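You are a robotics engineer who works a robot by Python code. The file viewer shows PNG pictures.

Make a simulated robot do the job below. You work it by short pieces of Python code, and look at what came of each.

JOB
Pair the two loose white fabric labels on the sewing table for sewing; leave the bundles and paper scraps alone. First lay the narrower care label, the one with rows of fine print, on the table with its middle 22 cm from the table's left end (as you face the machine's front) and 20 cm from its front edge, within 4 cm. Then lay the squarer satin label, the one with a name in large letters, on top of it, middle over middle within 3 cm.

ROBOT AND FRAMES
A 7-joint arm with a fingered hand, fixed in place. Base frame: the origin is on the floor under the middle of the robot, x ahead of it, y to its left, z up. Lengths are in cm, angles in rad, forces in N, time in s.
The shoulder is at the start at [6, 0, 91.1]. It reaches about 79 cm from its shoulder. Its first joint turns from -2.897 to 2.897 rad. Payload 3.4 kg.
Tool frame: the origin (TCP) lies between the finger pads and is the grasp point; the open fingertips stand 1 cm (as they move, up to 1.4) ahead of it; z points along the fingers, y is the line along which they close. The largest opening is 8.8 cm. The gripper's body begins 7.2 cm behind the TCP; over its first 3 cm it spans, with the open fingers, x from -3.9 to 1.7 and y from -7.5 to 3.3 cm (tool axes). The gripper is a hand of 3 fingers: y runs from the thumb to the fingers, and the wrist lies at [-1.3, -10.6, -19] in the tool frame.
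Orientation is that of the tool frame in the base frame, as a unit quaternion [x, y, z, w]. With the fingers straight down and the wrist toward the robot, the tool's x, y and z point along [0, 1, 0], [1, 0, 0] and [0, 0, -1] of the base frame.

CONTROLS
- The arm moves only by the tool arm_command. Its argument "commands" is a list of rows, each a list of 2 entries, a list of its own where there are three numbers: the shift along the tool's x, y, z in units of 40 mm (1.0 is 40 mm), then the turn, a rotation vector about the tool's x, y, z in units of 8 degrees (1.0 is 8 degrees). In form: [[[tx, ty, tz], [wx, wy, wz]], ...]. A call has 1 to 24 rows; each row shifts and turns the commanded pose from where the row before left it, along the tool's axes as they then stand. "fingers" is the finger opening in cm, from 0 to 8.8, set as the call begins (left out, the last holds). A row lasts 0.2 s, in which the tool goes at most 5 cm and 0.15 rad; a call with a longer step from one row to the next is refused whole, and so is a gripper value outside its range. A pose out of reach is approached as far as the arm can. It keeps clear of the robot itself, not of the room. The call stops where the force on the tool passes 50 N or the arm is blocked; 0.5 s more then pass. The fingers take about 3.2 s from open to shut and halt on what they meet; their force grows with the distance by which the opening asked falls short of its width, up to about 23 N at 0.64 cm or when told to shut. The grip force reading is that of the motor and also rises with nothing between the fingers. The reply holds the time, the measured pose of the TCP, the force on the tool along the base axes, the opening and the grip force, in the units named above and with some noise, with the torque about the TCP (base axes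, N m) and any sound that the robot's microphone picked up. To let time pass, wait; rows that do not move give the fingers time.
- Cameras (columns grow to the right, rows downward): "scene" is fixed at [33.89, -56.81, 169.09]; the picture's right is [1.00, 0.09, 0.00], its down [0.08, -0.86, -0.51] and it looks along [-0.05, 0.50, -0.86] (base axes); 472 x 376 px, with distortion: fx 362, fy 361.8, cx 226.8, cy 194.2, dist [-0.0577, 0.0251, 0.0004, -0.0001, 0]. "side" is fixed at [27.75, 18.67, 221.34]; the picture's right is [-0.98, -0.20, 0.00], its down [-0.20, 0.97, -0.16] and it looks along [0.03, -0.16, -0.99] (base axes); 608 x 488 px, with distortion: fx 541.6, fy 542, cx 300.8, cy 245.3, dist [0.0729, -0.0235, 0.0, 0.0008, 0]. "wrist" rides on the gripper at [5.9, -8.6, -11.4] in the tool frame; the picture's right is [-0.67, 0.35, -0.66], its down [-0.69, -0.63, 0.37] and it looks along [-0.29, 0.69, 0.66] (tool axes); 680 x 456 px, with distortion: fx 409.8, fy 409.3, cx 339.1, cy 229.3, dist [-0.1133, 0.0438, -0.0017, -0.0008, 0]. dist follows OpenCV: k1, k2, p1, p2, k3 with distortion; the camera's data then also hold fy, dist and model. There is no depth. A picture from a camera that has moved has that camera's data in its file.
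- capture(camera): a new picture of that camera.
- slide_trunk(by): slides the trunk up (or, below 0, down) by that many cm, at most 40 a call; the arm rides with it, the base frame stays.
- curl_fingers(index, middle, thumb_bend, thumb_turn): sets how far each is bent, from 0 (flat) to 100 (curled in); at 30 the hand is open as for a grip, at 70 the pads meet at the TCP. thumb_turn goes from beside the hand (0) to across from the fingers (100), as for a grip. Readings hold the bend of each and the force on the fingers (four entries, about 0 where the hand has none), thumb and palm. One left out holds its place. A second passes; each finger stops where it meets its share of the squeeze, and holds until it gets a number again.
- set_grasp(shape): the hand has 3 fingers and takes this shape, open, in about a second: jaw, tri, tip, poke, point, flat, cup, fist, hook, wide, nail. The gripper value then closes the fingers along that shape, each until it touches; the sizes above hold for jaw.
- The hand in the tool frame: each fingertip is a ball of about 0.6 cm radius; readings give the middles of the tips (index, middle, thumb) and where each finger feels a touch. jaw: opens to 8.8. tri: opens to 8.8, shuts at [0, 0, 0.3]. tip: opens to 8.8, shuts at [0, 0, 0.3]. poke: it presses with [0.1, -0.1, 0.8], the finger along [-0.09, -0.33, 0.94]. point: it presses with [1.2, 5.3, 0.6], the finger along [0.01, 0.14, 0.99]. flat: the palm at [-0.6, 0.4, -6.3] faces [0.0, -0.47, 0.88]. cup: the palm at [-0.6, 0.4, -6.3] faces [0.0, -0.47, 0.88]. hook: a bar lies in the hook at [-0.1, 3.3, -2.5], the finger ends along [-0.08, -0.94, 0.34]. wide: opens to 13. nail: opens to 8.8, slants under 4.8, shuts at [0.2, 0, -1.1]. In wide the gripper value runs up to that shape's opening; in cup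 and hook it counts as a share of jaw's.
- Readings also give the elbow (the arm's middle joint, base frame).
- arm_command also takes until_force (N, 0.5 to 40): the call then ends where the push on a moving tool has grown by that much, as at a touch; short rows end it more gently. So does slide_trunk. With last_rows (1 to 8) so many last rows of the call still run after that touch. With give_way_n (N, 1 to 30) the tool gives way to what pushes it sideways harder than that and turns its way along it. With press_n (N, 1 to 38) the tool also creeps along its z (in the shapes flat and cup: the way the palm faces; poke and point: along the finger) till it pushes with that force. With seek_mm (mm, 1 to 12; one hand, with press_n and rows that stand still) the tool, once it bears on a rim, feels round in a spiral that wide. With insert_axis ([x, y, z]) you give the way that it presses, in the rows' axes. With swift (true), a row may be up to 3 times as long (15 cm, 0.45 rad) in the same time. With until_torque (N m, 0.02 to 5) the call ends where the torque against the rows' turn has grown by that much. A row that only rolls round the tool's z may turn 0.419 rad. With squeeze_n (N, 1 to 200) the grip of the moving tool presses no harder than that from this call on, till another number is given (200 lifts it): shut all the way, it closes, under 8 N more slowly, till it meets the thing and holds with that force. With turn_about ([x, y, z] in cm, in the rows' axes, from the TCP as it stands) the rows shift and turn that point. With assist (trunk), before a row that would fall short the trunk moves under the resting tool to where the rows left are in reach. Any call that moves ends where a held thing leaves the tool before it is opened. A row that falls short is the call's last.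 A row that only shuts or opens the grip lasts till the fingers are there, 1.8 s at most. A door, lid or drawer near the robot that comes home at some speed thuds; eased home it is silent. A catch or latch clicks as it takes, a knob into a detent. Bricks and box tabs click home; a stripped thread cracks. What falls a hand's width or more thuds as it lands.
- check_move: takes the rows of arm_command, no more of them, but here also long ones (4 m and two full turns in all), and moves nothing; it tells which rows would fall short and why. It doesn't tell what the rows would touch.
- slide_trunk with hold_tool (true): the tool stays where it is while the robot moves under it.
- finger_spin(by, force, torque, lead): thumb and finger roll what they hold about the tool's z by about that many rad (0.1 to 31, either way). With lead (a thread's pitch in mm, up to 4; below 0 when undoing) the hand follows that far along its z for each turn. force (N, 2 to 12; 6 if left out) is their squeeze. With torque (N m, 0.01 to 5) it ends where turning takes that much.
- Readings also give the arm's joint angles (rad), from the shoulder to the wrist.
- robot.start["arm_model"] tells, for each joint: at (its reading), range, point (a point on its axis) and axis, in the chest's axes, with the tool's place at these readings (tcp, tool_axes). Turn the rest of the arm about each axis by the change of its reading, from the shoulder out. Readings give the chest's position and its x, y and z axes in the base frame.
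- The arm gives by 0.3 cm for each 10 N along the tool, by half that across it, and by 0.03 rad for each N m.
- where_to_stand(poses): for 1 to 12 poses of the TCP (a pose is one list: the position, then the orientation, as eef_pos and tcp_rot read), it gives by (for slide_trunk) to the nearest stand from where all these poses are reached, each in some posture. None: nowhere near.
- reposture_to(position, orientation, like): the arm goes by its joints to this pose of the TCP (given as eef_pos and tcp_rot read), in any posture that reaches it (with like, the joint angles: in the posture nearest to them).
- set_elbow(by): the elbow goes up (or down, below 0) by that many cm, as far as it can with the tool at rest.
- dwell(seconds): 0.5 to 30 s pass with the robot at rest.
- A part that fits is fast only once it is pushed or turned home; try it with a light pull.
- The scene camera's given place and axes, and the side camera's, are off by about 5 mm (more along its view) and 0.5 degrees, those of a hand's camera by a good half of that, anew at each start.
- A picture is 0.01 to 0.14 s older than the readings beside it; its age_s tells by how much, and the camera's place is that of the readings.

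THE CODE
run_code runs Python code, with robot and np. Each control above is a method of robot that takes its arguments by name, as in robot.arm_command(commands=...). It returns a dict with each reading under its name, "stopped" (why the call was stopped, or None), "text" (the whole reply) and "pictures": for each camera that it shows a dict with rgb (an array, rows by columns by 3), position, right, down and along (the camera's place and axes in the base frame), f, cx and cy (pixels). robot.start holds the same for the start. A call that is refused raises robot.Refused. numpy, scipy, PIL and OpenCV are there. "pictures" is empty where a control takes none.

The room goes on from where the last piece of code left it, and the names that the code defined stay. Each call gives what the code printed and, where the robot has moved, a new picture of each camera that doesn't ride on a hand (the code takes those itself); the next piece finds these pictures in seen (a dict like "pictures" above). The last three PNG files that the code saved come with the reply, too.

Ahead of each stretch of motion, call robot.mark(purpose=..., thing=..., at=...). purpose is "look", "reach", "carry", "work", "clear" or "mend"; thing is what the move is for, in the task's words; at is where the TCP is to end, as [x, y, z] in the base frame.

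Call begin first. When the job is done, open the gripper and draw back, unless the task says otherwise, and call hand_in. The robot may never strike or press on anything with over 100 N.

Request:
begin()

```text
The code runs in /workdir/runs/start0.
time_s: 0.0
eef_pos: [34.69, -8.24, 97.36]
tcp_rot: [0.707, 0.707, 0.001, 0.001]
force: [-0.4, 0.5, 0.5]
ft_torque: [-0.04, 0.0, 0.0]
gripper_width: 8.76
grip_force: 0.1
shape: jaw
bend: [30.0, 30.0, 30.0, 97.0]
finger forces: [0.0, 0.0, 0.1, 0.0, 0.0, 0.0]
fingertips: [[0.55, 4.88, 0.18], [-0.84, 4.97, 0.27], [0.05, -5.01, 0.09]]
joint angles: [-0.021, -0.595, -0.33, 2.185, 0.007, 0.904, -0.318]
elbow: [-5.75, -1.3, 114.52]
trunk travel left (down, up): [-38.4, 20.6]
chest position: [-0.09, 0.17, 90.98]
chest axes: [[1.0, -0.0002, 0.0009], [0.0002, 1.0, -0.0004], [-0.0009, 0.0004, 1.0]]
at 0 s; pictures: scene, side
```

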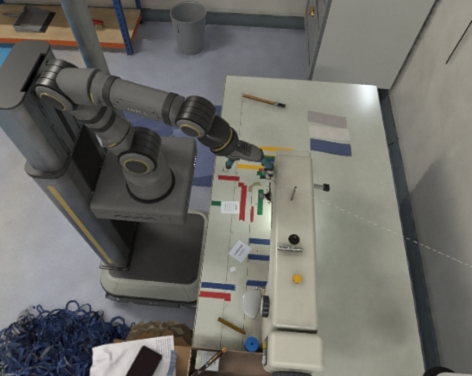

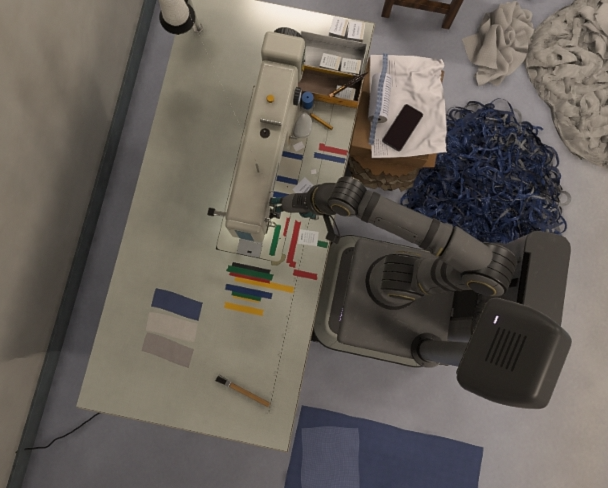

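```python
from PIL import Image
import cv2, json
print(robot.start.keys())
print(robot.start['arm_model'])
P=robot.start['pictures']
for k,v in P.items():
    print(k,{a:b for a,b in v.items() if a!='rgb'})
def up(rgb,box,s,name):
    x0,y0,x1,y1=box
    im=Image.fromarray(rgb[y0:y1,x0:x1]).resize(((x1-x0)*s,(y1-y0)*s),Image.BICUBIC); im.save(name)
up(P['scene']['rgb'],(180,60,440,376),4,'a.png')
up(P['side']['rgb'],(180,0,400,330),4,'b.png')
w=robot.capture(camera='wrist')
print({a:b for a,b in w['pictures']['wrist'].items() if a!='rgb'})
Image.fromarray(w['pictures']['wrist']['rgb']).resize((1360,912),Image.BICUBIC).save('c.png')
```

```text
dict_keys(['stopped', 'text', 'time_s', 'eef_pos', 'tcp_rot', 'force', 'ft_torque', 'gripper_width', 'grip_force', 'shape', 'bend', 'finger forces', 'fingertips', 'joint angles', 'elbow', 'trunk travel left (down, up)', 'chest position', 'chest axes', 'pictures', 'arm_model'])
{'at': [-0.02025, -0.59516, -0.33074, 2.18568, 0.00698, 0.90338, -0.31765], 'range': [[-2.86234, 2.86234], [-1.46608, 2.05949], [-2.56563, 2.56563], [0.03491, 2.56563], [-2.86234, 2.86234], [-2.00713, 2.00713], [-3.00197, 3.00197]], 'point': [[6.06, -0.03, -15.32], [6.08, -0.04, 0.03], [1.71, -0.13, 6.5], [-5.79, -1.4, 23.42], [3.83, -4.48, 26.33], [24.28, -9.67, 25.37], [28.49, -9.67, 19.78]], 'axis': [[-0.0009, 0.0004, -1.0], [-0.0203, 0.9998, 0.0004], [-0.5598, -0.0117, 0.8286], [0.2498, 0.951, 0.1822], [0.9683, -0.2456, -0.0455], [0.2498, 0.9497, 0.1891], [0.6019, 0.0007, -0.7986]], 'slides': [False, False, False, False, False, False, False], 'tcp': [34.87, -8.39, 6.39], 'tool_axes': [[0.0003, 1.0, 0.0011], [1.0, -0.0003, 0.0001], [0.0001, 0.0011, -1.0]]}
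scene {'position': array([ 33.89, -56.81, 169.09]), 'right': array([0.9959, 0.0901, 0.    ]), 'down': array([ 0.0777, -0.8588, -0.5064]), 'along': array([-0.0456,  0.5043, -0.8623]), 'f': 362.0, 'cx': 226.8, 'cy': 194.2, 'fy': 361.8, 'dist': array([-0.0577,  0.0251,  0.0004, -0.0001,  0.    ]), 'model': 'radial', 'age_s': 0.023}
wrist {'position': array([ 26.08,  -2.42, 108.75]), 'right': array([ 0.3477, -0.6703,  0.6556]), 'down': array([-0.6294, -0.6851, -0.3667]), 'along': array([ 0.6949, -0.2851, -0.6602]), 'f': 409.8, 'cx': 339.1, 'cy': 229.3, 'fy': 409.3, 'dist': array([-0.1133,  0.0438, -0.0017, -0.0008,  0.    ]), 'model': 'radial', 'age_s': 0.028}
side {'position': array([ 27.75,  18.67, 221.34]), 'right': array([-0.9793, -0.2023,  0.    ]), 'down': array([-0.1998,  0.9669, -0.1587]), 'along': array([ 0.0321, -0.1554, -0.9873]), 'f': 541.6, 'cx': 300.8, 'cy': 245.3, 'fy': 542.0, 'dist': array([ 0.0729, -0.0235,  0.    ,  0.0008,  0.    ]), 'model': 'radial', 'age_s': 0.039}
{'position': array([ 26.08,  -2.42, 108.75]), 'right': array([ 0.3477, -0.6703,  0.6556]), 'down': array([-0.6294, -0.6851, -0.3667]), 'along': array([ 0.6949, -0.2851, -0.6602]), 'f': 409.8, 'cx': 339.1, 'cy': 229.3, 'fy': 409.3, 'dist': array([-0.1133,  0.0438, -0.0017, -0.0008,  0.    ]), 'model': 'radial', 'age_s': 0.028}
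at 0 s; pictures: a.png, b.png, c.png
```

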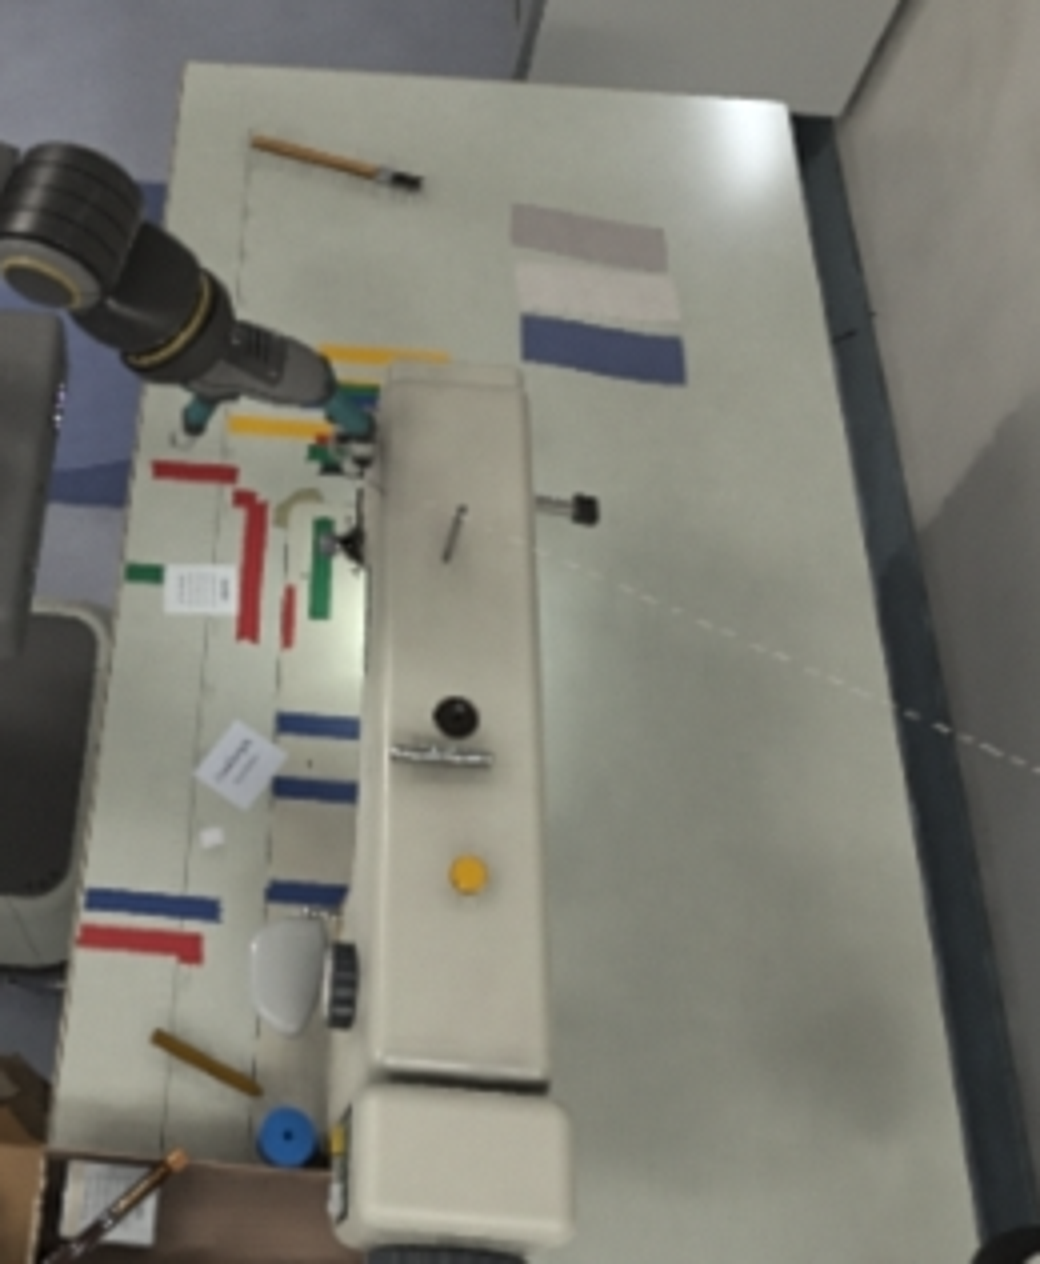

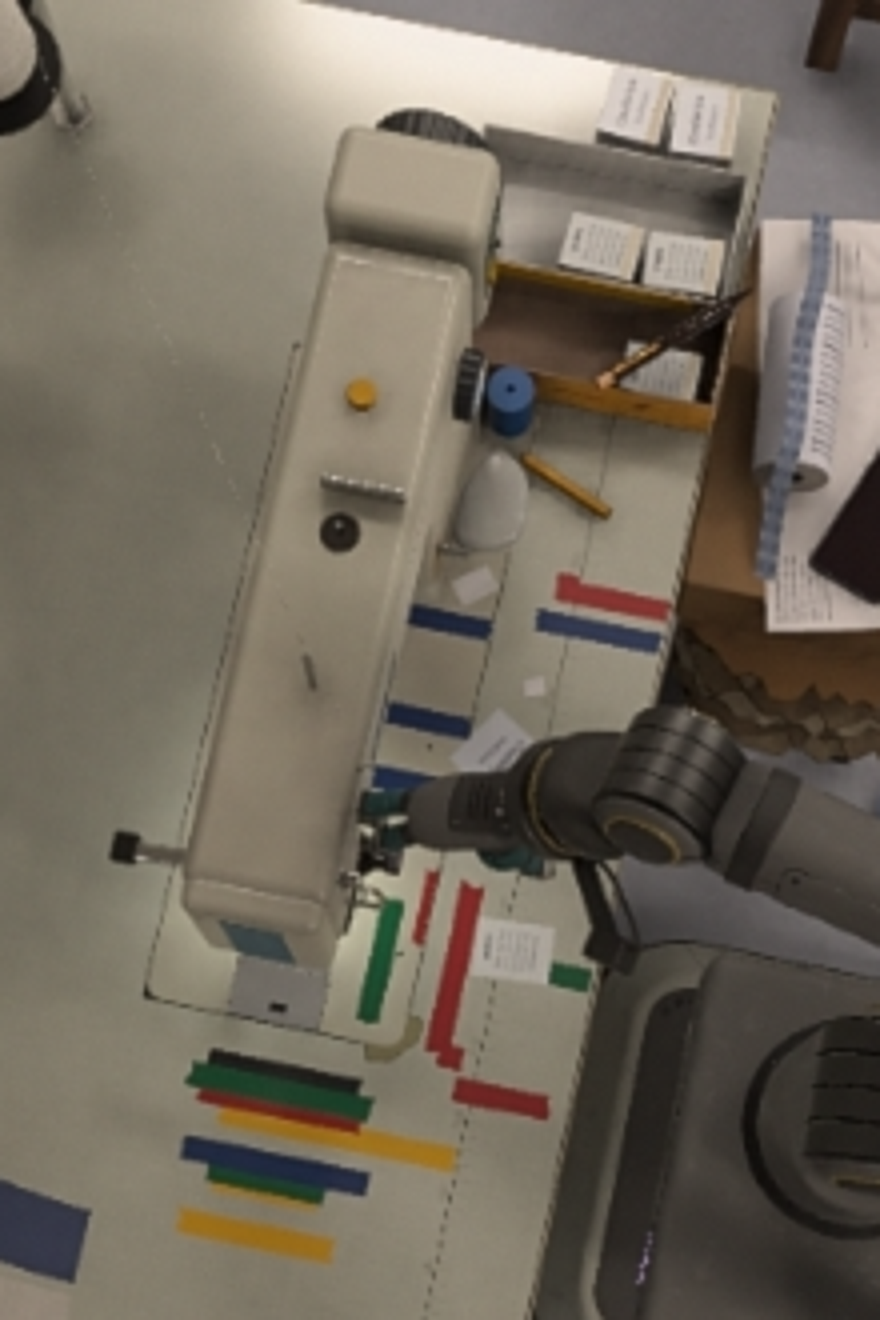

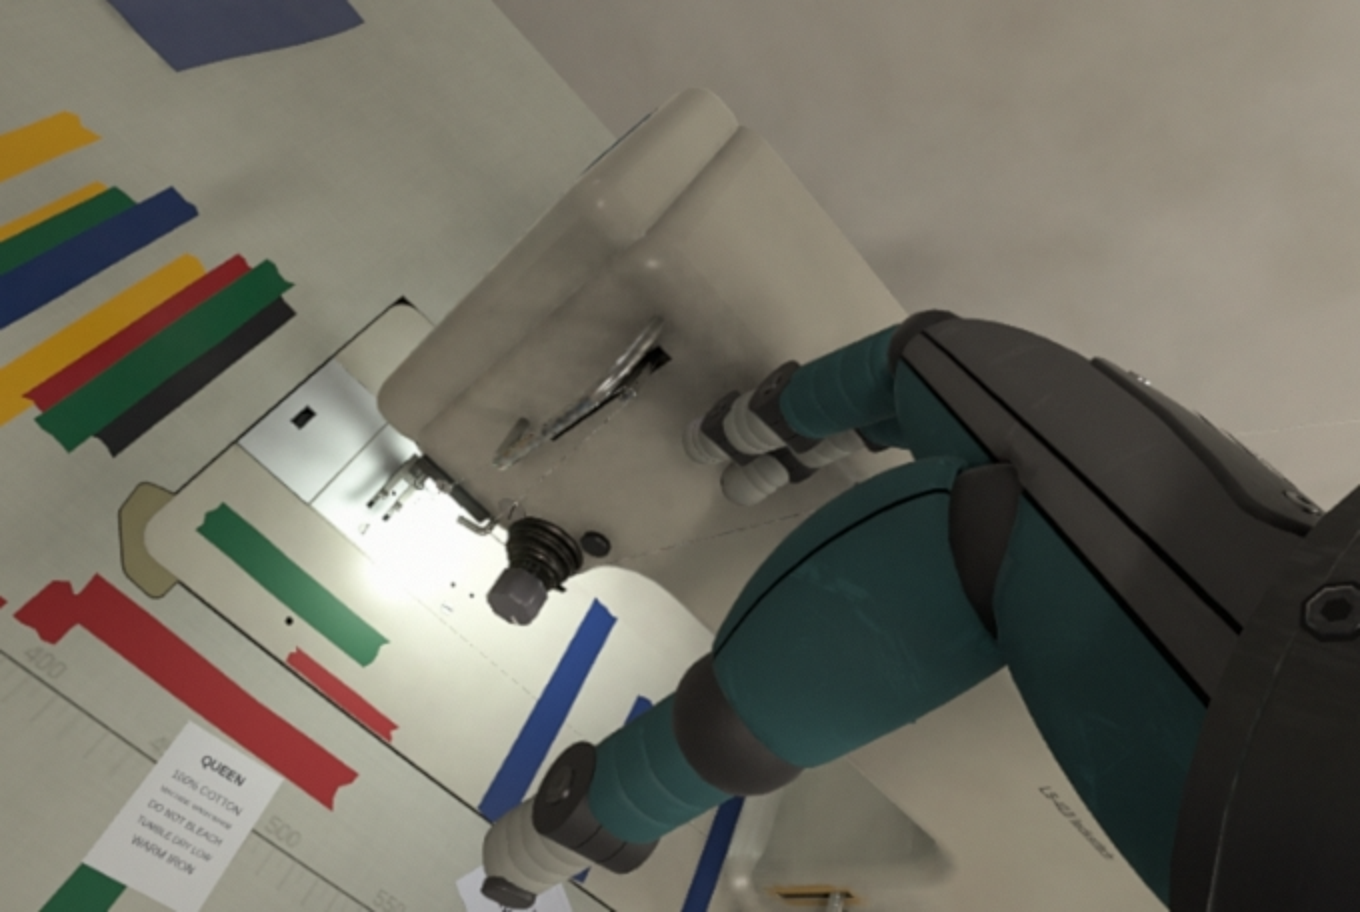

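```python
def K(c): return np.array([[c['f'],0,c['cx']],[0,c['fy'],c['cy']],[0,0,1.]])
def Rm(c): return np.array([c['right'],c['down'],c['along']]).T
def ray(c,px):
    u=cv2.undistortPointsIter(np.array([[px]],float),K(c),np.array(c['dist'],float),None,None,(3,100,1e-9))[0,0]
    d=Rm(c)@np.array([u[0],u[1],1]); return np.array(c['position'],float),d/np.linalg.norm(d)
def onz(c,px,z):
    o,d=ray(c,px); return o+d*(z-o[2])/d[2]
def tri(*obs):
    A=np.zeros((3,3));b=np.zeros(3);rs=[]
    for c,px in obs:
        o,d=ray(c,px);M=np.eye(3)-np.outer(d,d);A+=M;b+=M@o;rs.append((o,M))
    p=np.linalg.solve(A,b); return p,[round(float(np.linalg.norm(M@(p-o))),2) for o,M in rs]
def proj(c,p):
    p=np.atleast_2d(np.array(p,float)); q=(p-c['position'])@Rm(c)
    return cv2.projectPoints(q,np.zeros(3),np.zeros(3),K(c),np.array(c['dist'],float))[0][:,0]
S=P['scene'];D=P['side'];W=w['pictures']['wrist']
def sp(x,y): return (180+(x+.5)/4-.5,60+(y+.5)/4-.5)
def dp(x,y): return (180+(x+.5)/4-.5,(y+.5)/4-.5)
def wp(x,y): return ((x+.5)/2-.5,(y+.5)/2-.5)
np.set_printoptions(precision=2,suppress=True)
print('care', tri((S,sp(236,566)),(D,dp(472,977)),(W,wp(190,720))))
print('care', tri((S,sp(235,616)),(D,dp(479,918)),(W,wp(282,772))))
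print('care', tri((S,sp(165,564)),(D,dp(548,985)),(W,wp(83,861))))
print('green', tri((S,sp(312,518)),(D,dp(378,1023)),(W,wp(197,529))))
print('green', tri((S,sp(330,619)),(D,dp(383,899)),(W,wp(388,642))))
print('blue cloth', tri((S,sp(522,359)),(D,dp(90,1211)),(W,wp(177,71))))
print('table FL', tri((S,sp(186,62)),(D,(288,451))))
print('table BL', tri((S,sp(787,101)),(D,(77,406))))
def ortho(c,x0,x1,y0,y1,z,s):
    # picture up = +x, left = +y
    xs=np.arange(x1,x0,-1/s); ys=np.arange(y1,y0,-1/s)
    X,Y=np.meshgrid(xs,ys,indexing='ij'); pts=np.stack([X.ravel(),Y.ravel(),np.full(X.size,z)],1)
    q=(pts-c['position'])@Rm(c); x=q[:,0]/q[:,2]; y=q[:,1]/q[:,2]; r2=x*x+y*y
    k1,k2,p1,p2,k3=c['dist']; f=1+k1*r2+k2*r2*r2+k3*r2**3
    u=(x*f+2*p1*x*y+p2*(r2+2*x*x))*c['f']+c['cx']; v=(y*f+p1*(r2+2*y*y)+2*p2*x*y)*c['fy']+c['cy']
    u[q[:,2]<=0]=-10
    return cv2.remap(c['rgb'],u.reshape(X.shape).astype('f4'),v.reshape(X.shape).astype('f4'),cv2.INTER_CUBIC)
up(D['rgb'],(60,250,360,470),4,'a.png')
up(S['rgb'],(200,190,280,290),12,'b.png')
```

```text
care (array([33.1 , -4.69, 76.57]), [0.44, 0.45, 0.36])
care (array([33.45, -8.62, 76.39]), [0.57, 0.35, 0.28])
care (array([27.98, -5.1 , 76.77]), [0.51, 0.39, 0.36])
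green (array([38.51, -0.25, 76.74]), [0.5, 0.53, 0.35])
green (array([40.01, -8.61, 76.78]), [0.31, 0.47, 0.3])
blue cloth (array([54.62, 16.01, 76.26]), [0.65, 0.48, 0.66])
table FL (array([24.58, 48.  , 76.81]), [0.42, 0.42])
table BL (array([79.36, 47.82, 77.28]), [0.26, 0.26])
at 0 s; pictures: a.png, b.png
```

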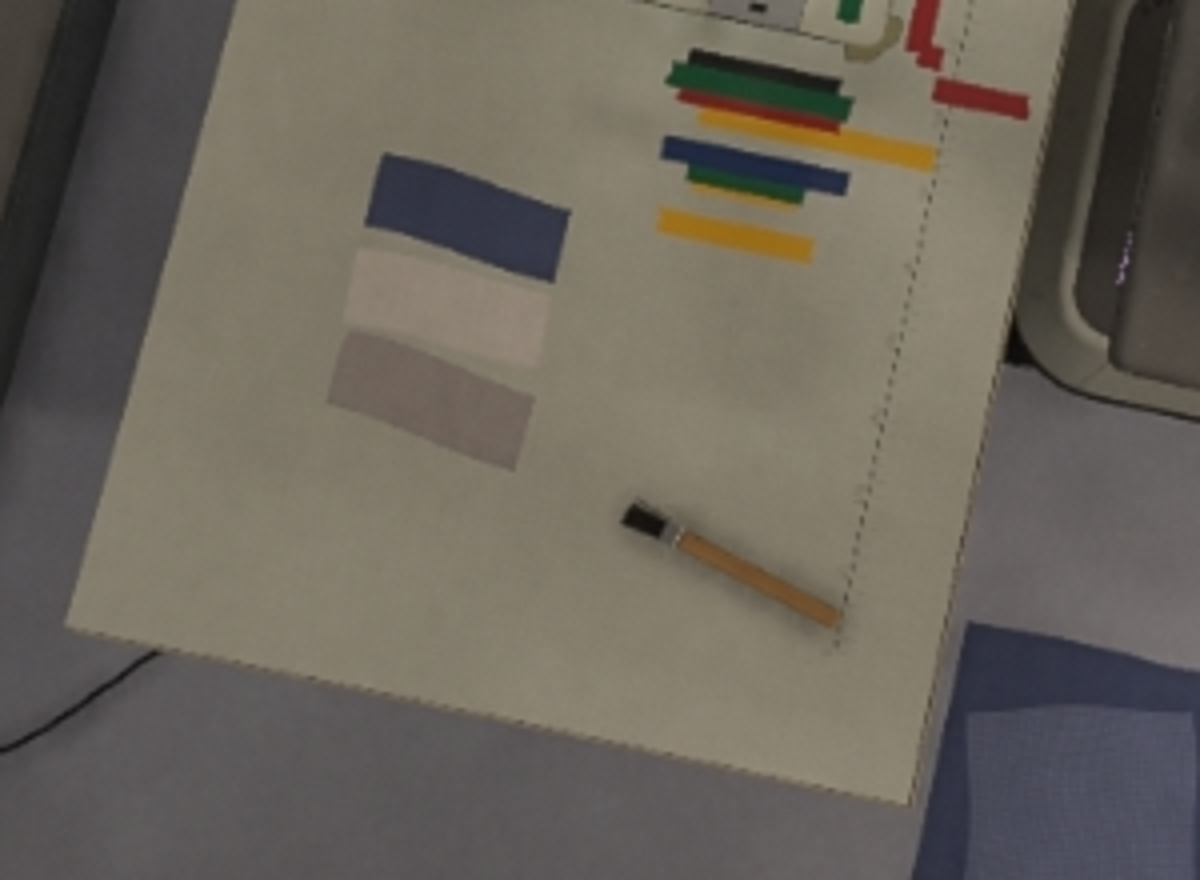

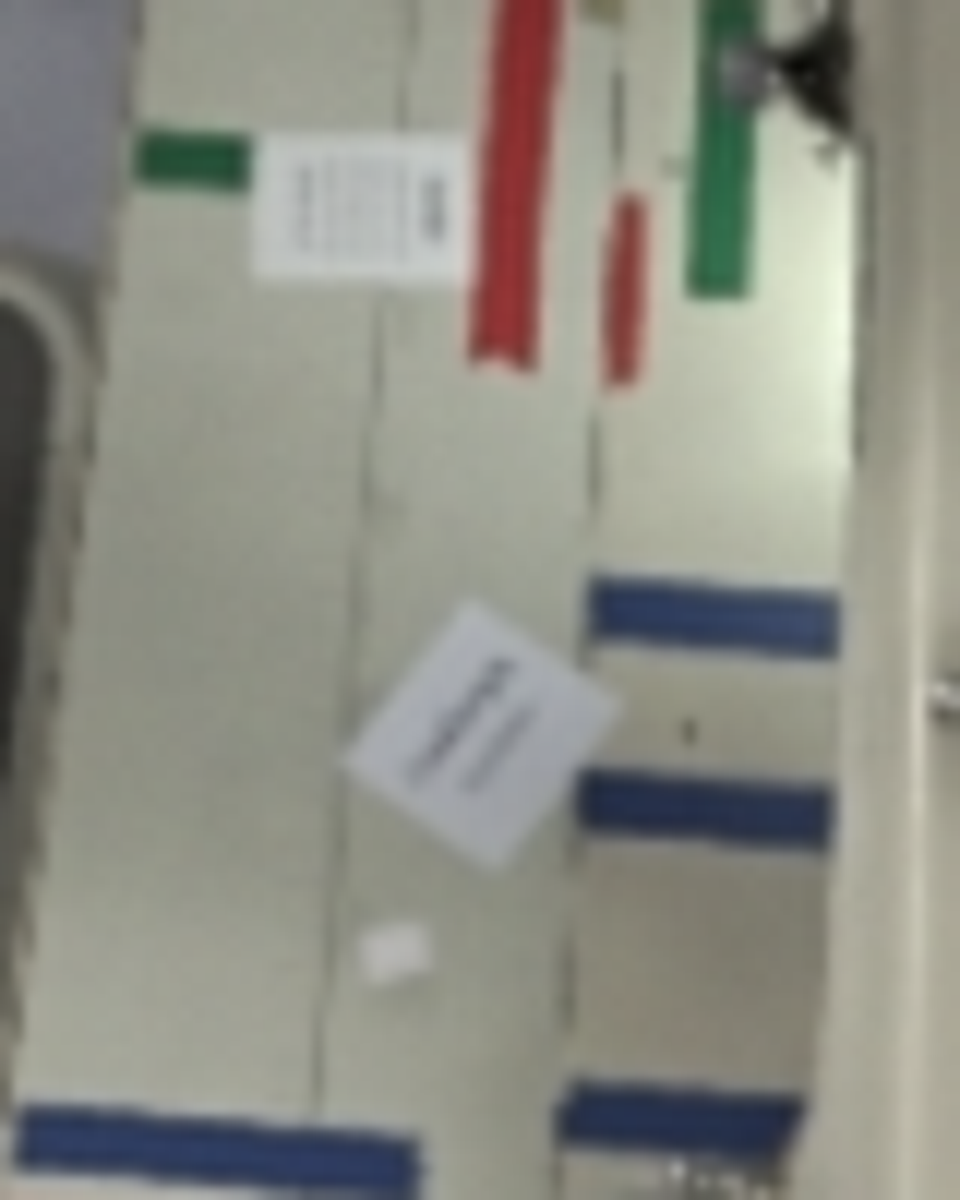

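```python
def grid(img,x0,x1,y0,y1,s,step=5):
    img=img.copy()
    for x in np.arange(np.ceil(x0/step)*step,x1,step):
        r=int(round((x1-x)*s)); img[r:r+1,::3]=(255,0,255); cv2.putText(img,'%g'%x,(2,r-2),0,0.4,(255,255,0),1)
    for y in np.arange(np.ceil(y0/step)*step,y1,step):
        c=int(round((y1-y)*s)); img[::3,c:c+1]=(255,0,255); cv2.putText(img,'%g'%y,(c+2,12),0,0.4,(255,255,0),1)
    return img
def og(c,x0,x1,y0,y1,z,s,step=5): return grid(ortho(c,x0,x1,y0,y1,z,s),x0,x1,y0,y1,s,step)
ZT=76.5
Image.fromarray(np.vstack([og(c,18,62,-45,55,ZT,12) for c in (S,D)])).save('a.png')
Image.fromarray(np.vstack([og(c,22,42,-30,5,ZT,22) for c in (S,D,W)])).save('b.png')
def sp2(x,y): return (200+(x+.5)/12-.5,190+(y+.5)/12-.5)
for nm,cs in dict(care=[(252,130),(475,136),(470,287),(250,280)],satin=[(472,595),(626,708),(497,874),(340,762)]).items():
    q=np.array([onz(S,sp2(*p),ZT) for p in cs]); print(nm,q,q.mean(0),np.linalg.norm(q-np.roll(q,-1,0),axis=1))
print([onz(W,wp(*p),ZT) for p in [(190,720),(282,772),(83,861),(457,881)]])
print('knob',tri((S,sp(327,543)),(D,dp(391,858)),(W,wp(513,600))))
print('head top corner',tri((S,sp(388,383)),(D,dp(337,903)),(W,wp(650,250))))
print('head top corner back',tri((S,sp(522,390)),(D,dp(190,880))))
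print('lever',tri((S,sp(290,975)),(D,dp(492,500))))
```

```text
care [[27.35 -4.92 76.5 ]
 [32.8  -4.6  76.5 ]
 [32.98 -8.75 76.5 ]
 [27.71 -9.04 76.5 ]] [30.21 -6.83 76.5 ] [5.46 4.16 5.28 4.13]
satin [[ 33.62 -16.72  76.5 ]
 [ 37.31 -19.19  76.5 ]
 [ 34.67 -23.4   76.5 ]
 [ 30.95 -21.07  76.5 ]] [ 34.14 -20.09  76.5 ] [4.44 4.97 4.39 5.1 ]
[array([33.3 , -5.01, 76.5 ]), array([33.7 , -8.68, 76.5 ]), array([28.27, -5.38, 76.5 ]), array([ 34.14, -16.8 ,  76.5 ])]
knob (array([38.93, -8.92, 87.76]), [0.37, 0.55, 0.23])
head top corner (array([41.08, -3.68, 98.39]), [0.17, 0.16, 0.27])
head top corner back (array([49.51, -3.14, 98.23]), [0.18, 0.18])
lever (array([ 38.21, -35.43,  82.35]), [0.22, 0.22])
at 0 s; pictures: a.png, b.png
```

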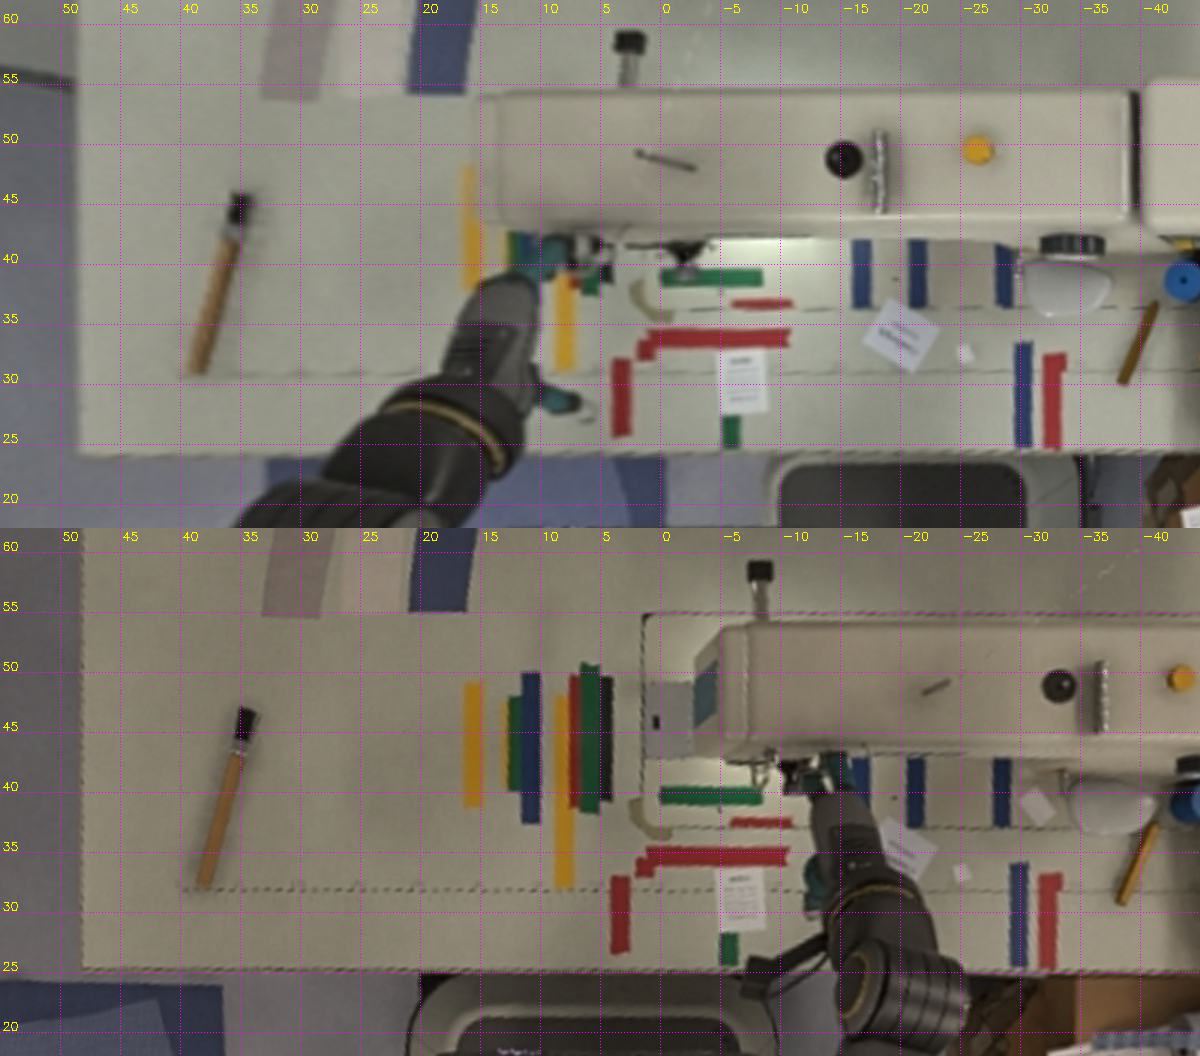

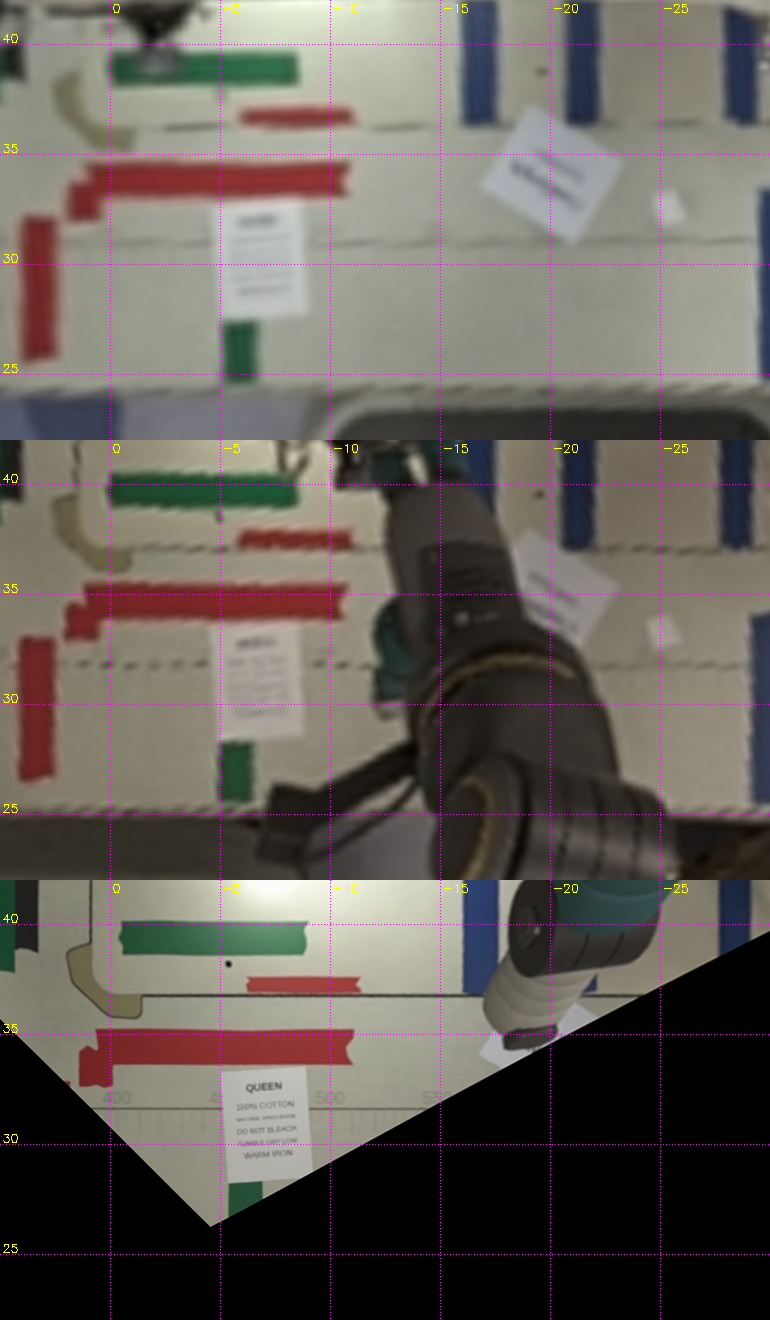

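```python
from scipy.spatial.transform import Rotation as Rot, Slerp
R0=np.array([[0,1,0],[1,0,0],[0,0,-1.]]).T
def Ryaw(deg,tilt=0): return Rot.from_euler('z',deg,degrees=True)*Rot.from_matrix(R0)*Rot.from_euler('x',tilt,degrees=True)
def rows_from(p,R,poses):
    rows=[];p=np.array(p,float)
    for q,Q in poses:
        q=np.array(q,float)
        rows.append([list(map(float,R.inv().apply(q-p)/4)),list(map(float,np.degrees((R.inv()*Q).as_rotvec())/8))]);p,R=q,Q
    return rows
cur=robot.start
def pose(r=None):
    r=r or cur
    return np.array(r['eef_pos'],float),Rot.from_quat(r['tcp_rot'])
def pl(p,R): return list(map(float,p))+list(map(float,R.as_quat()))
goals=[([30.8,-7,77.5],Ryaw(3)),([44.8,26.3,77.5],Ryaw(0)),([34.6,-20.1,77.5],Ryaw(-33)),([30.8,-7,84],Ryaw(3)),([32,8,84],Ryaw(3))]
print(robot.where_to_stand(poses=[pl(*g) for g in goals])['text'])
for g in goals:
    print(robot.check_move(commands=rows_from(*pose(),[g]))['text'])
print('platform',tri((S,(196,139)),(D,(337,339))),tri((S,(186,219)),(D,(357,247))))
up(S['rgb'],(0,20,300,320),4,'a.png')
up(D['rgb'],(260,150,600,420),4,'b.png')
```

```text
by: -20.0
would fall short: row 1 (row 1: joint 4 at its end (1 is at the shoulder); short by 8.8 cm and 0.017 rad; the last pose is in reach with the trunk moved by -20.0 cm; with assist the robot looks for a place from which the rows are in reach)
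fingertips at the last pose, as now bent (base frame): [[35.7, -6.3, 77.4], [35.9, -7.7, 77.3], [25.9, -7.4, 77.5]]
every row is in reach
fingertips at the last pose, as now bent (base frame): [[49.8, 26.7, 77.4], [49.9, 25.3, 77.3], [39.9, 26.2, 77.5]]
every row is in reach
fingertips at the last pose, as now bent (base frame): [[39.0, -22.4, 77.4], [38.4, -23.7, 77.3], [30.5, -17.5, 77.5]]
would fall short: row 1 (row 1: joint 4 at its end (1 is at the shoulder); short by 3.2 cm and 0.017 rad; the last pose is in reach with the trunk moved by -5.0 cm; with assist the robot looks for a place from which the rows are in reach)
fingertips at the last pose, as now bent (base frame): [[35.7, -6.3, 83.9], [35.9, -7.7, 83.8], [25.9, -7.4, 84.0]]
would fall short: row 1 (row 1: joint 4 at its end (1 is at the shoulder); short by 7.0 cm and 0.017 rad; the last pose is in reach with the trunk moved by -5.0 cm; with assist the robot looks for a place from which the rows are in reach)
fingertips at the last pose, as now bent (base frame): [[36.9, 8.7, 83.9], [37.1, 7.3, 83.8], [27.1, 7.6, 84.0]]
platform (array([17.45, 18.28, 75.29]), [0.57, 0.57]) (array([16.87, -8.12, 68.74]), [0.06, 0.06])
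at 0 s; pictures: scene, side, a.png, b.png
```

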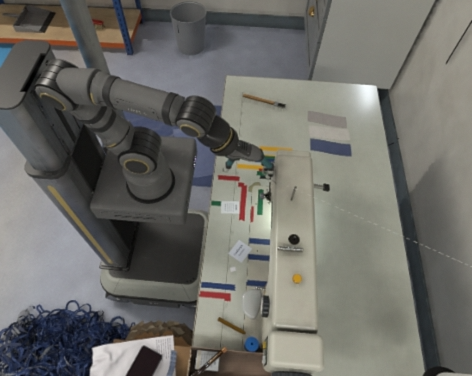

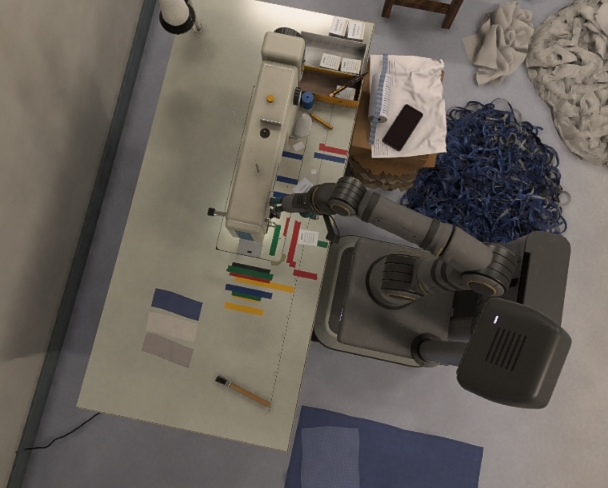

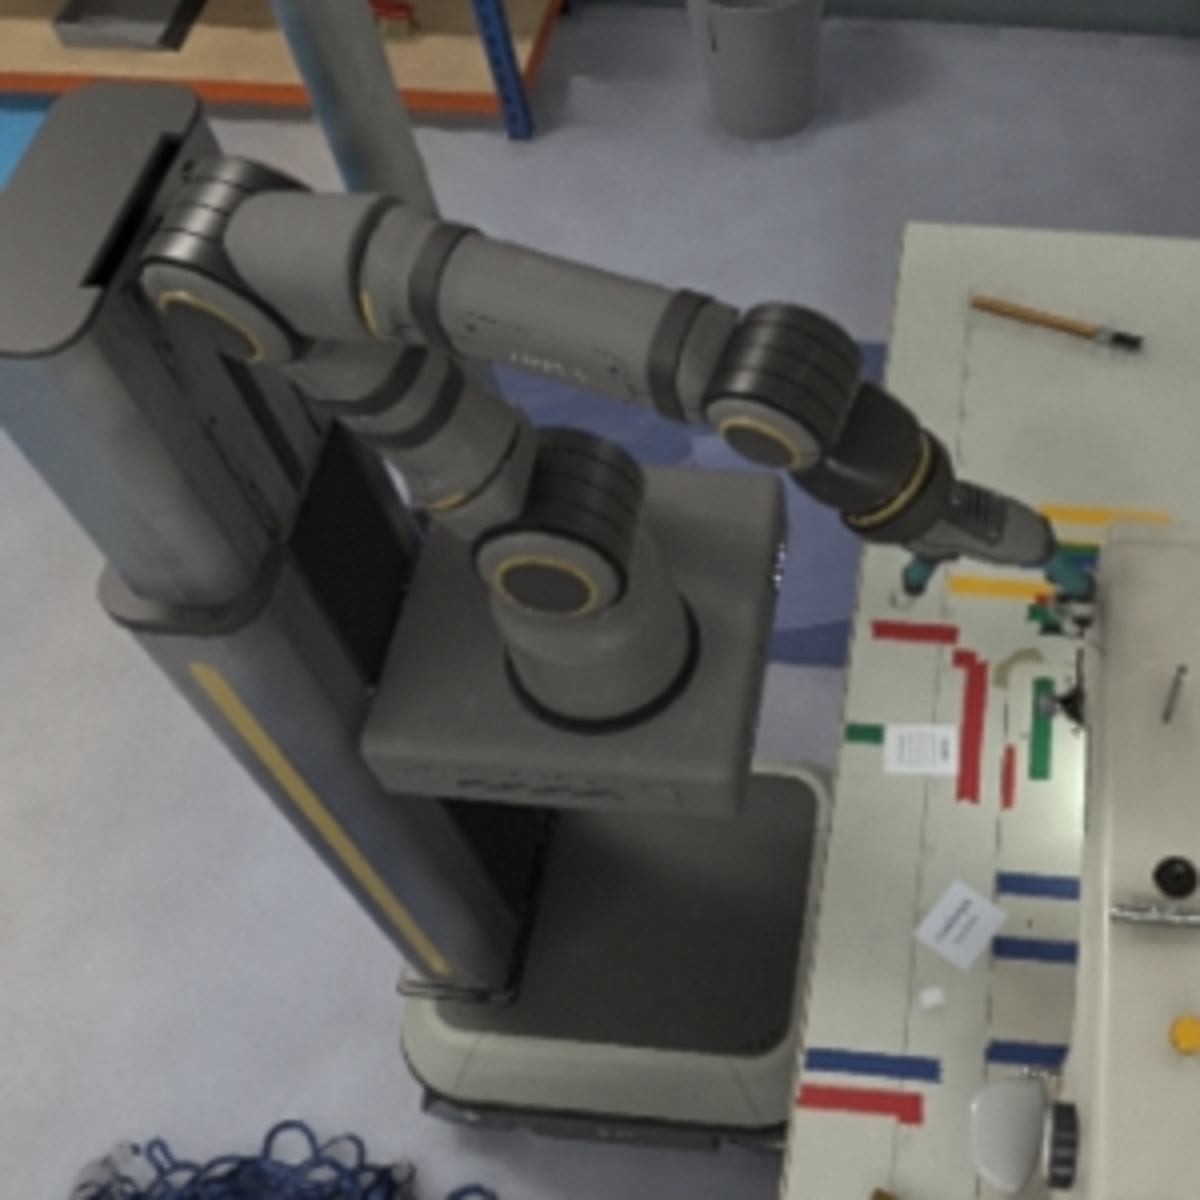

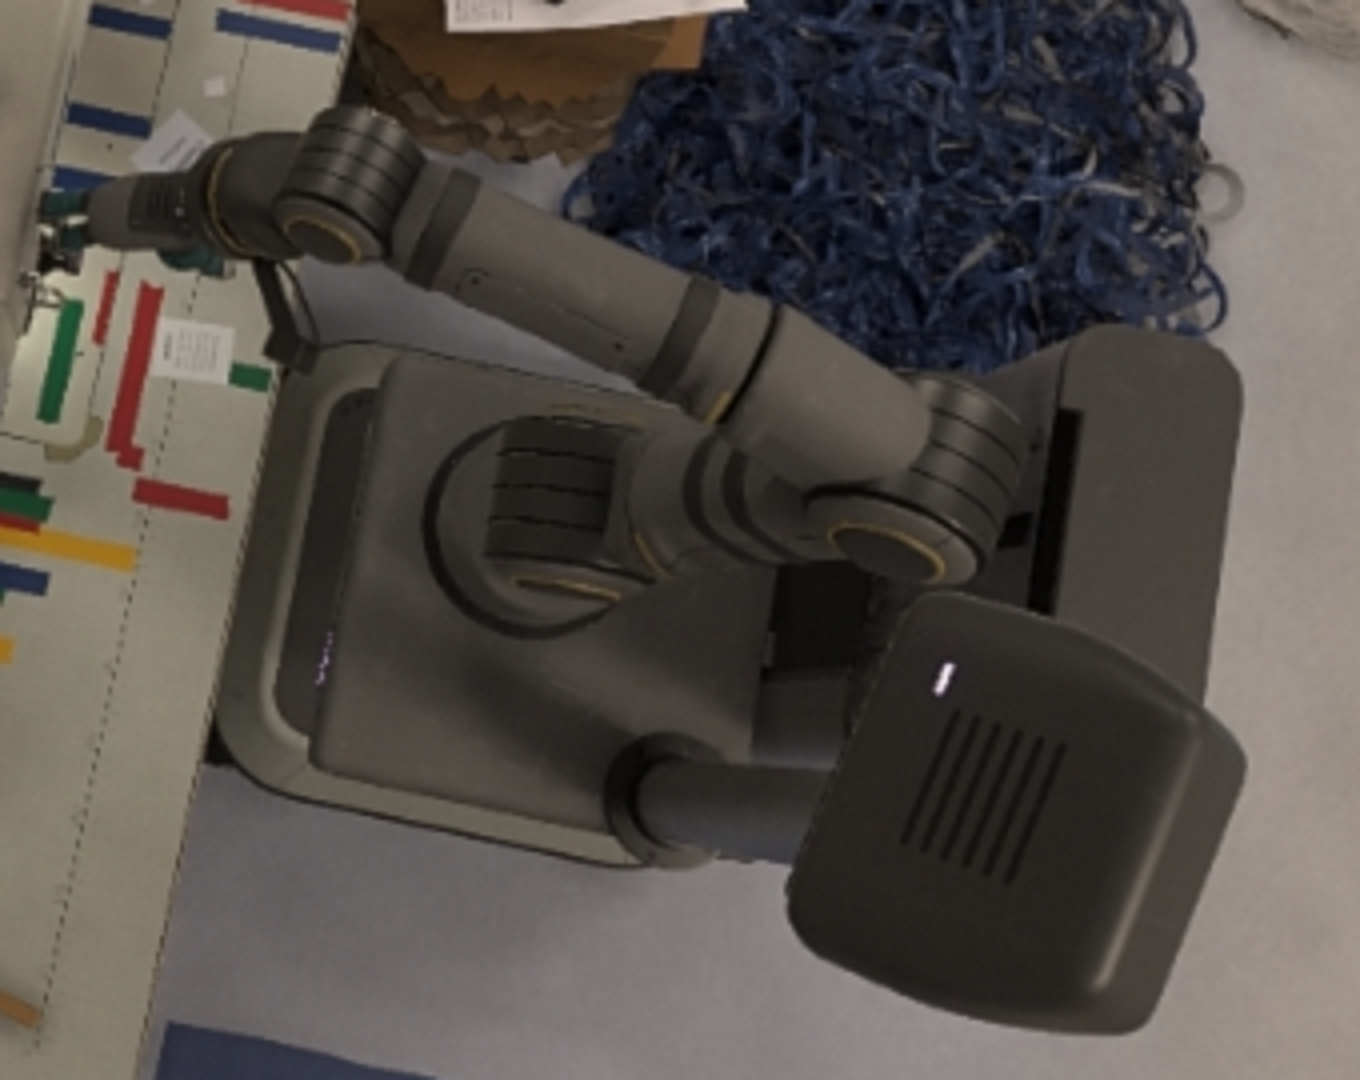

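```python
from scipy.interpolate import CubicSpline, PchipInterpolator
def path(p0,R0_,pts,R1,n,rs=(0,1)):
    Q=np.array([p0]+list(pts),float); d=np.r_[0,np.cumsum(np.linalg.norm(np.diff(Q,axis=0),axis=1))]; d/=d[-1]
    f=PchipInterpolator(d,Q); sl=Slerp([0,1],Rot.concatenate([R0_,R1]))
    t=np.arange(1,n+1)/n; s=0.5-0.5*np.cos(np.pi*t); s=0.85*s+0.15*t
    return [(f(a),sl(float(np.clip((a-rs[0])/(rs[1]-rs[0]),0,1)))) for a in s]
dz=np.array([0,0,16])
route=[([30.9,-7,97.4],Ryaw(3)),([30.9,-7,77.3]+dz,Ryaw(3)),([31,-6,83]+dz,Ryaw(3)),([33,3,84]+dz,Ryaw(3)),([39,15,84]+dz,Ryaw(2)),([44.8,26.3,77.5]+dz,Ryaw(0)),([39,15,84]+dz,Ryaw(0)),([32,2,84]+dz,Ryaw(-10)),([31,-9,84]+dz,Ryaw(-22)),([34.6,-20.1,77.3]+dz,Ryaw(-33))]
print(robot.check_move(commands=rows_from(*pose(),route))['text'])
print('guard',tri((D,dp(372,902)),(W,wp(600,385))),tri((D,dp(386,896)),(W,wp(503,462))))
up(D['rgb'],(250,180,330,250),12,'a.png')
```

```text
every row is in reach
fingertips at the last pose, as now bent (base frame): [[39.1, -22.5, 93.2], [38.4, -23.7, 93.1], [30.5, -17.5, 93.3]]
guard (array([39.29, -4.89, 96.  ]), [0.45, 0.45]) (array([38.9 , -5.53, 92.12]), [0.14, 0.14])
at 0 s; pictures: scene, side, a.png
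```

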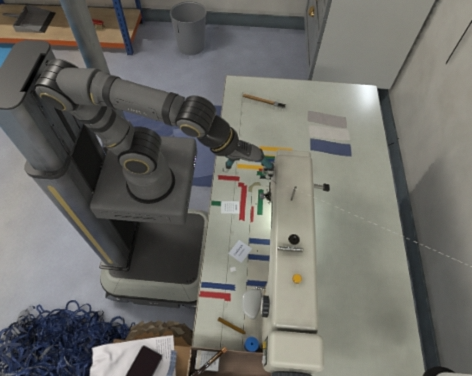

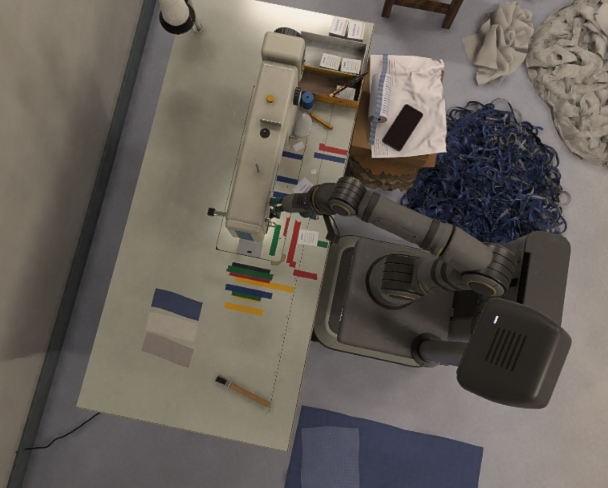

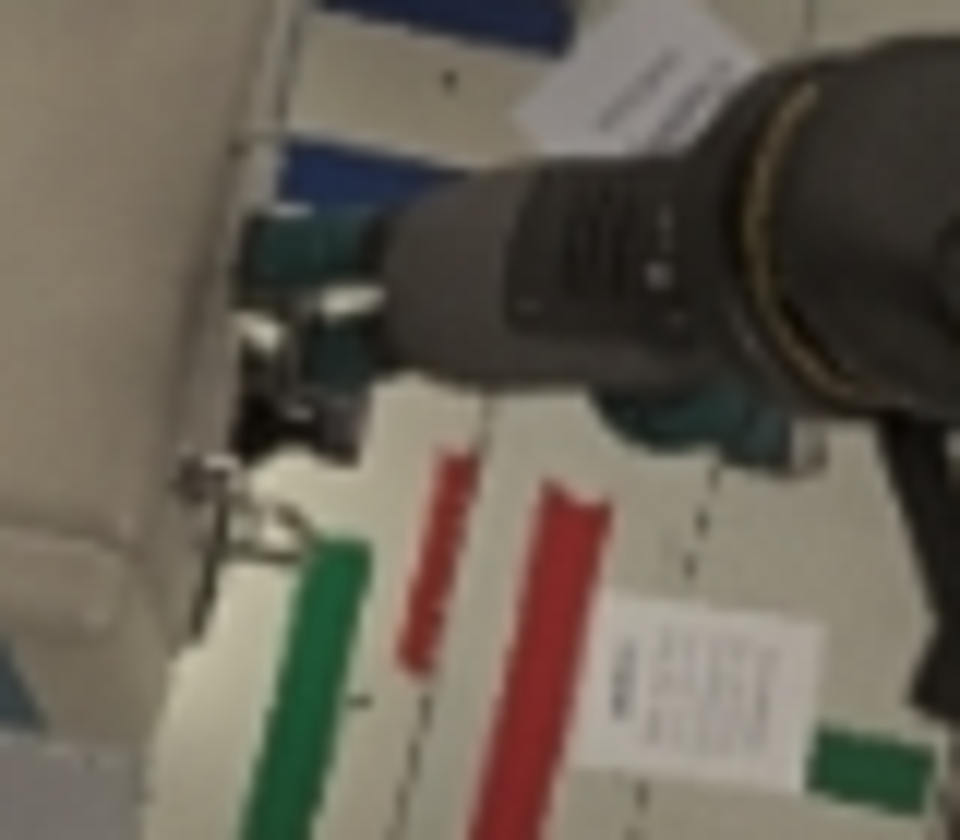

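```python
def show(r):
    print({k:r.get(k) for k in ['stopped','time_s','eef_pos','tcp_rot','force','gripper_width','grip_force','finger forces','fingertips','joint angles']})
def go(pts,R1,n,rs=(0,1),**kw):
    global cur
    p,R=pose(); r=robot.arm_command(commands=rows_from(p,R,path(p,R,pts,R1,n,rs)),**kw); cur=r; show(r); return r
def wrist(name=None):
    c=robot.capture(camera='wrist')['pictures']['wrist']
    if name: Image.fromarray(c['rgb']).resize((1360,912),Image.BICUBIC).save(name)
    return c
robot.mark(purpose='reach',thing='care label',at=[30.9,-7.1,77.7])
r=go([[30.9,-7.1,97.4]],Ryaw(3),8,fingers=2.8)
W1=wrist('a.png')
if r['stopped'] is None:
    cur=robot.slide_trunk(by=-16); print(cur['text'])
    W2=wrist('b.png')
    Image.fromarray(np.vstack([og(c,24,40,-25,2,ZT,36,1) for c in (W1,W2)])).save('c.png')
```

```text
{'stopped': None, 'time_s': 4.1, 'eef_pos': [31.0, -7.11, 97.57], 'tcp_rot': [0.688, 0.726, 0.0, 0.0], 'force': [-0.9, 0.1, -0.9], 'gripper_width': 2.63, 'grip_force': 0.0, 'finger forces': [0.1, 0.0, 0.0, 0.0, 0.0, 0.0], 'fingertips': [[0.56, 2.03, 0.39], [-0.82, 2.01, 0.3], [-0.02, -2.04, 0.36]], 'joint angles': [1.318, -0.808, 0.417, 2.269, 0.867, 1.321, -1.112]}
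time_s: 6.7
eef_pos: [31.09, -6.99, 81.72]
tcp_rot: [0.688, 0.726, 0.0, 0.0]
force: [0.2, 0.6, 0.6]
ft_torque: [0.06, -0.01, 0.02]
gripper_width: 2.65
grip_force: 0.1
shape: jaw
bend: [57.0, 58.0, 58.0, 100.0]
finger forces: [0.0, 0.0, 0.0, 0.1, 0.2, 0.0]
fingertips: [[0.56, 2.03, 0.39], [-0.82, 2.01, 0.3], [-0.02, -2.04, 0.36]]
joint angles: [1.321, -0.806, 0.417, 2.265, 0.867, 1.325, -1.114]
elbow: [2.85, 16.71, 95.46]
trunk travel left (down, up): [-22.4, 36.6]
chest position: [-0.02, -0.06, 75.05]
chest axes: [[1.0, 0.0, 0.0007], [0.0, 1.0, -0.0007], [-0.0007, 0.0007, 1.0]]
at 7 s; pictures: scene, side, a.png, b.png, c.png
```

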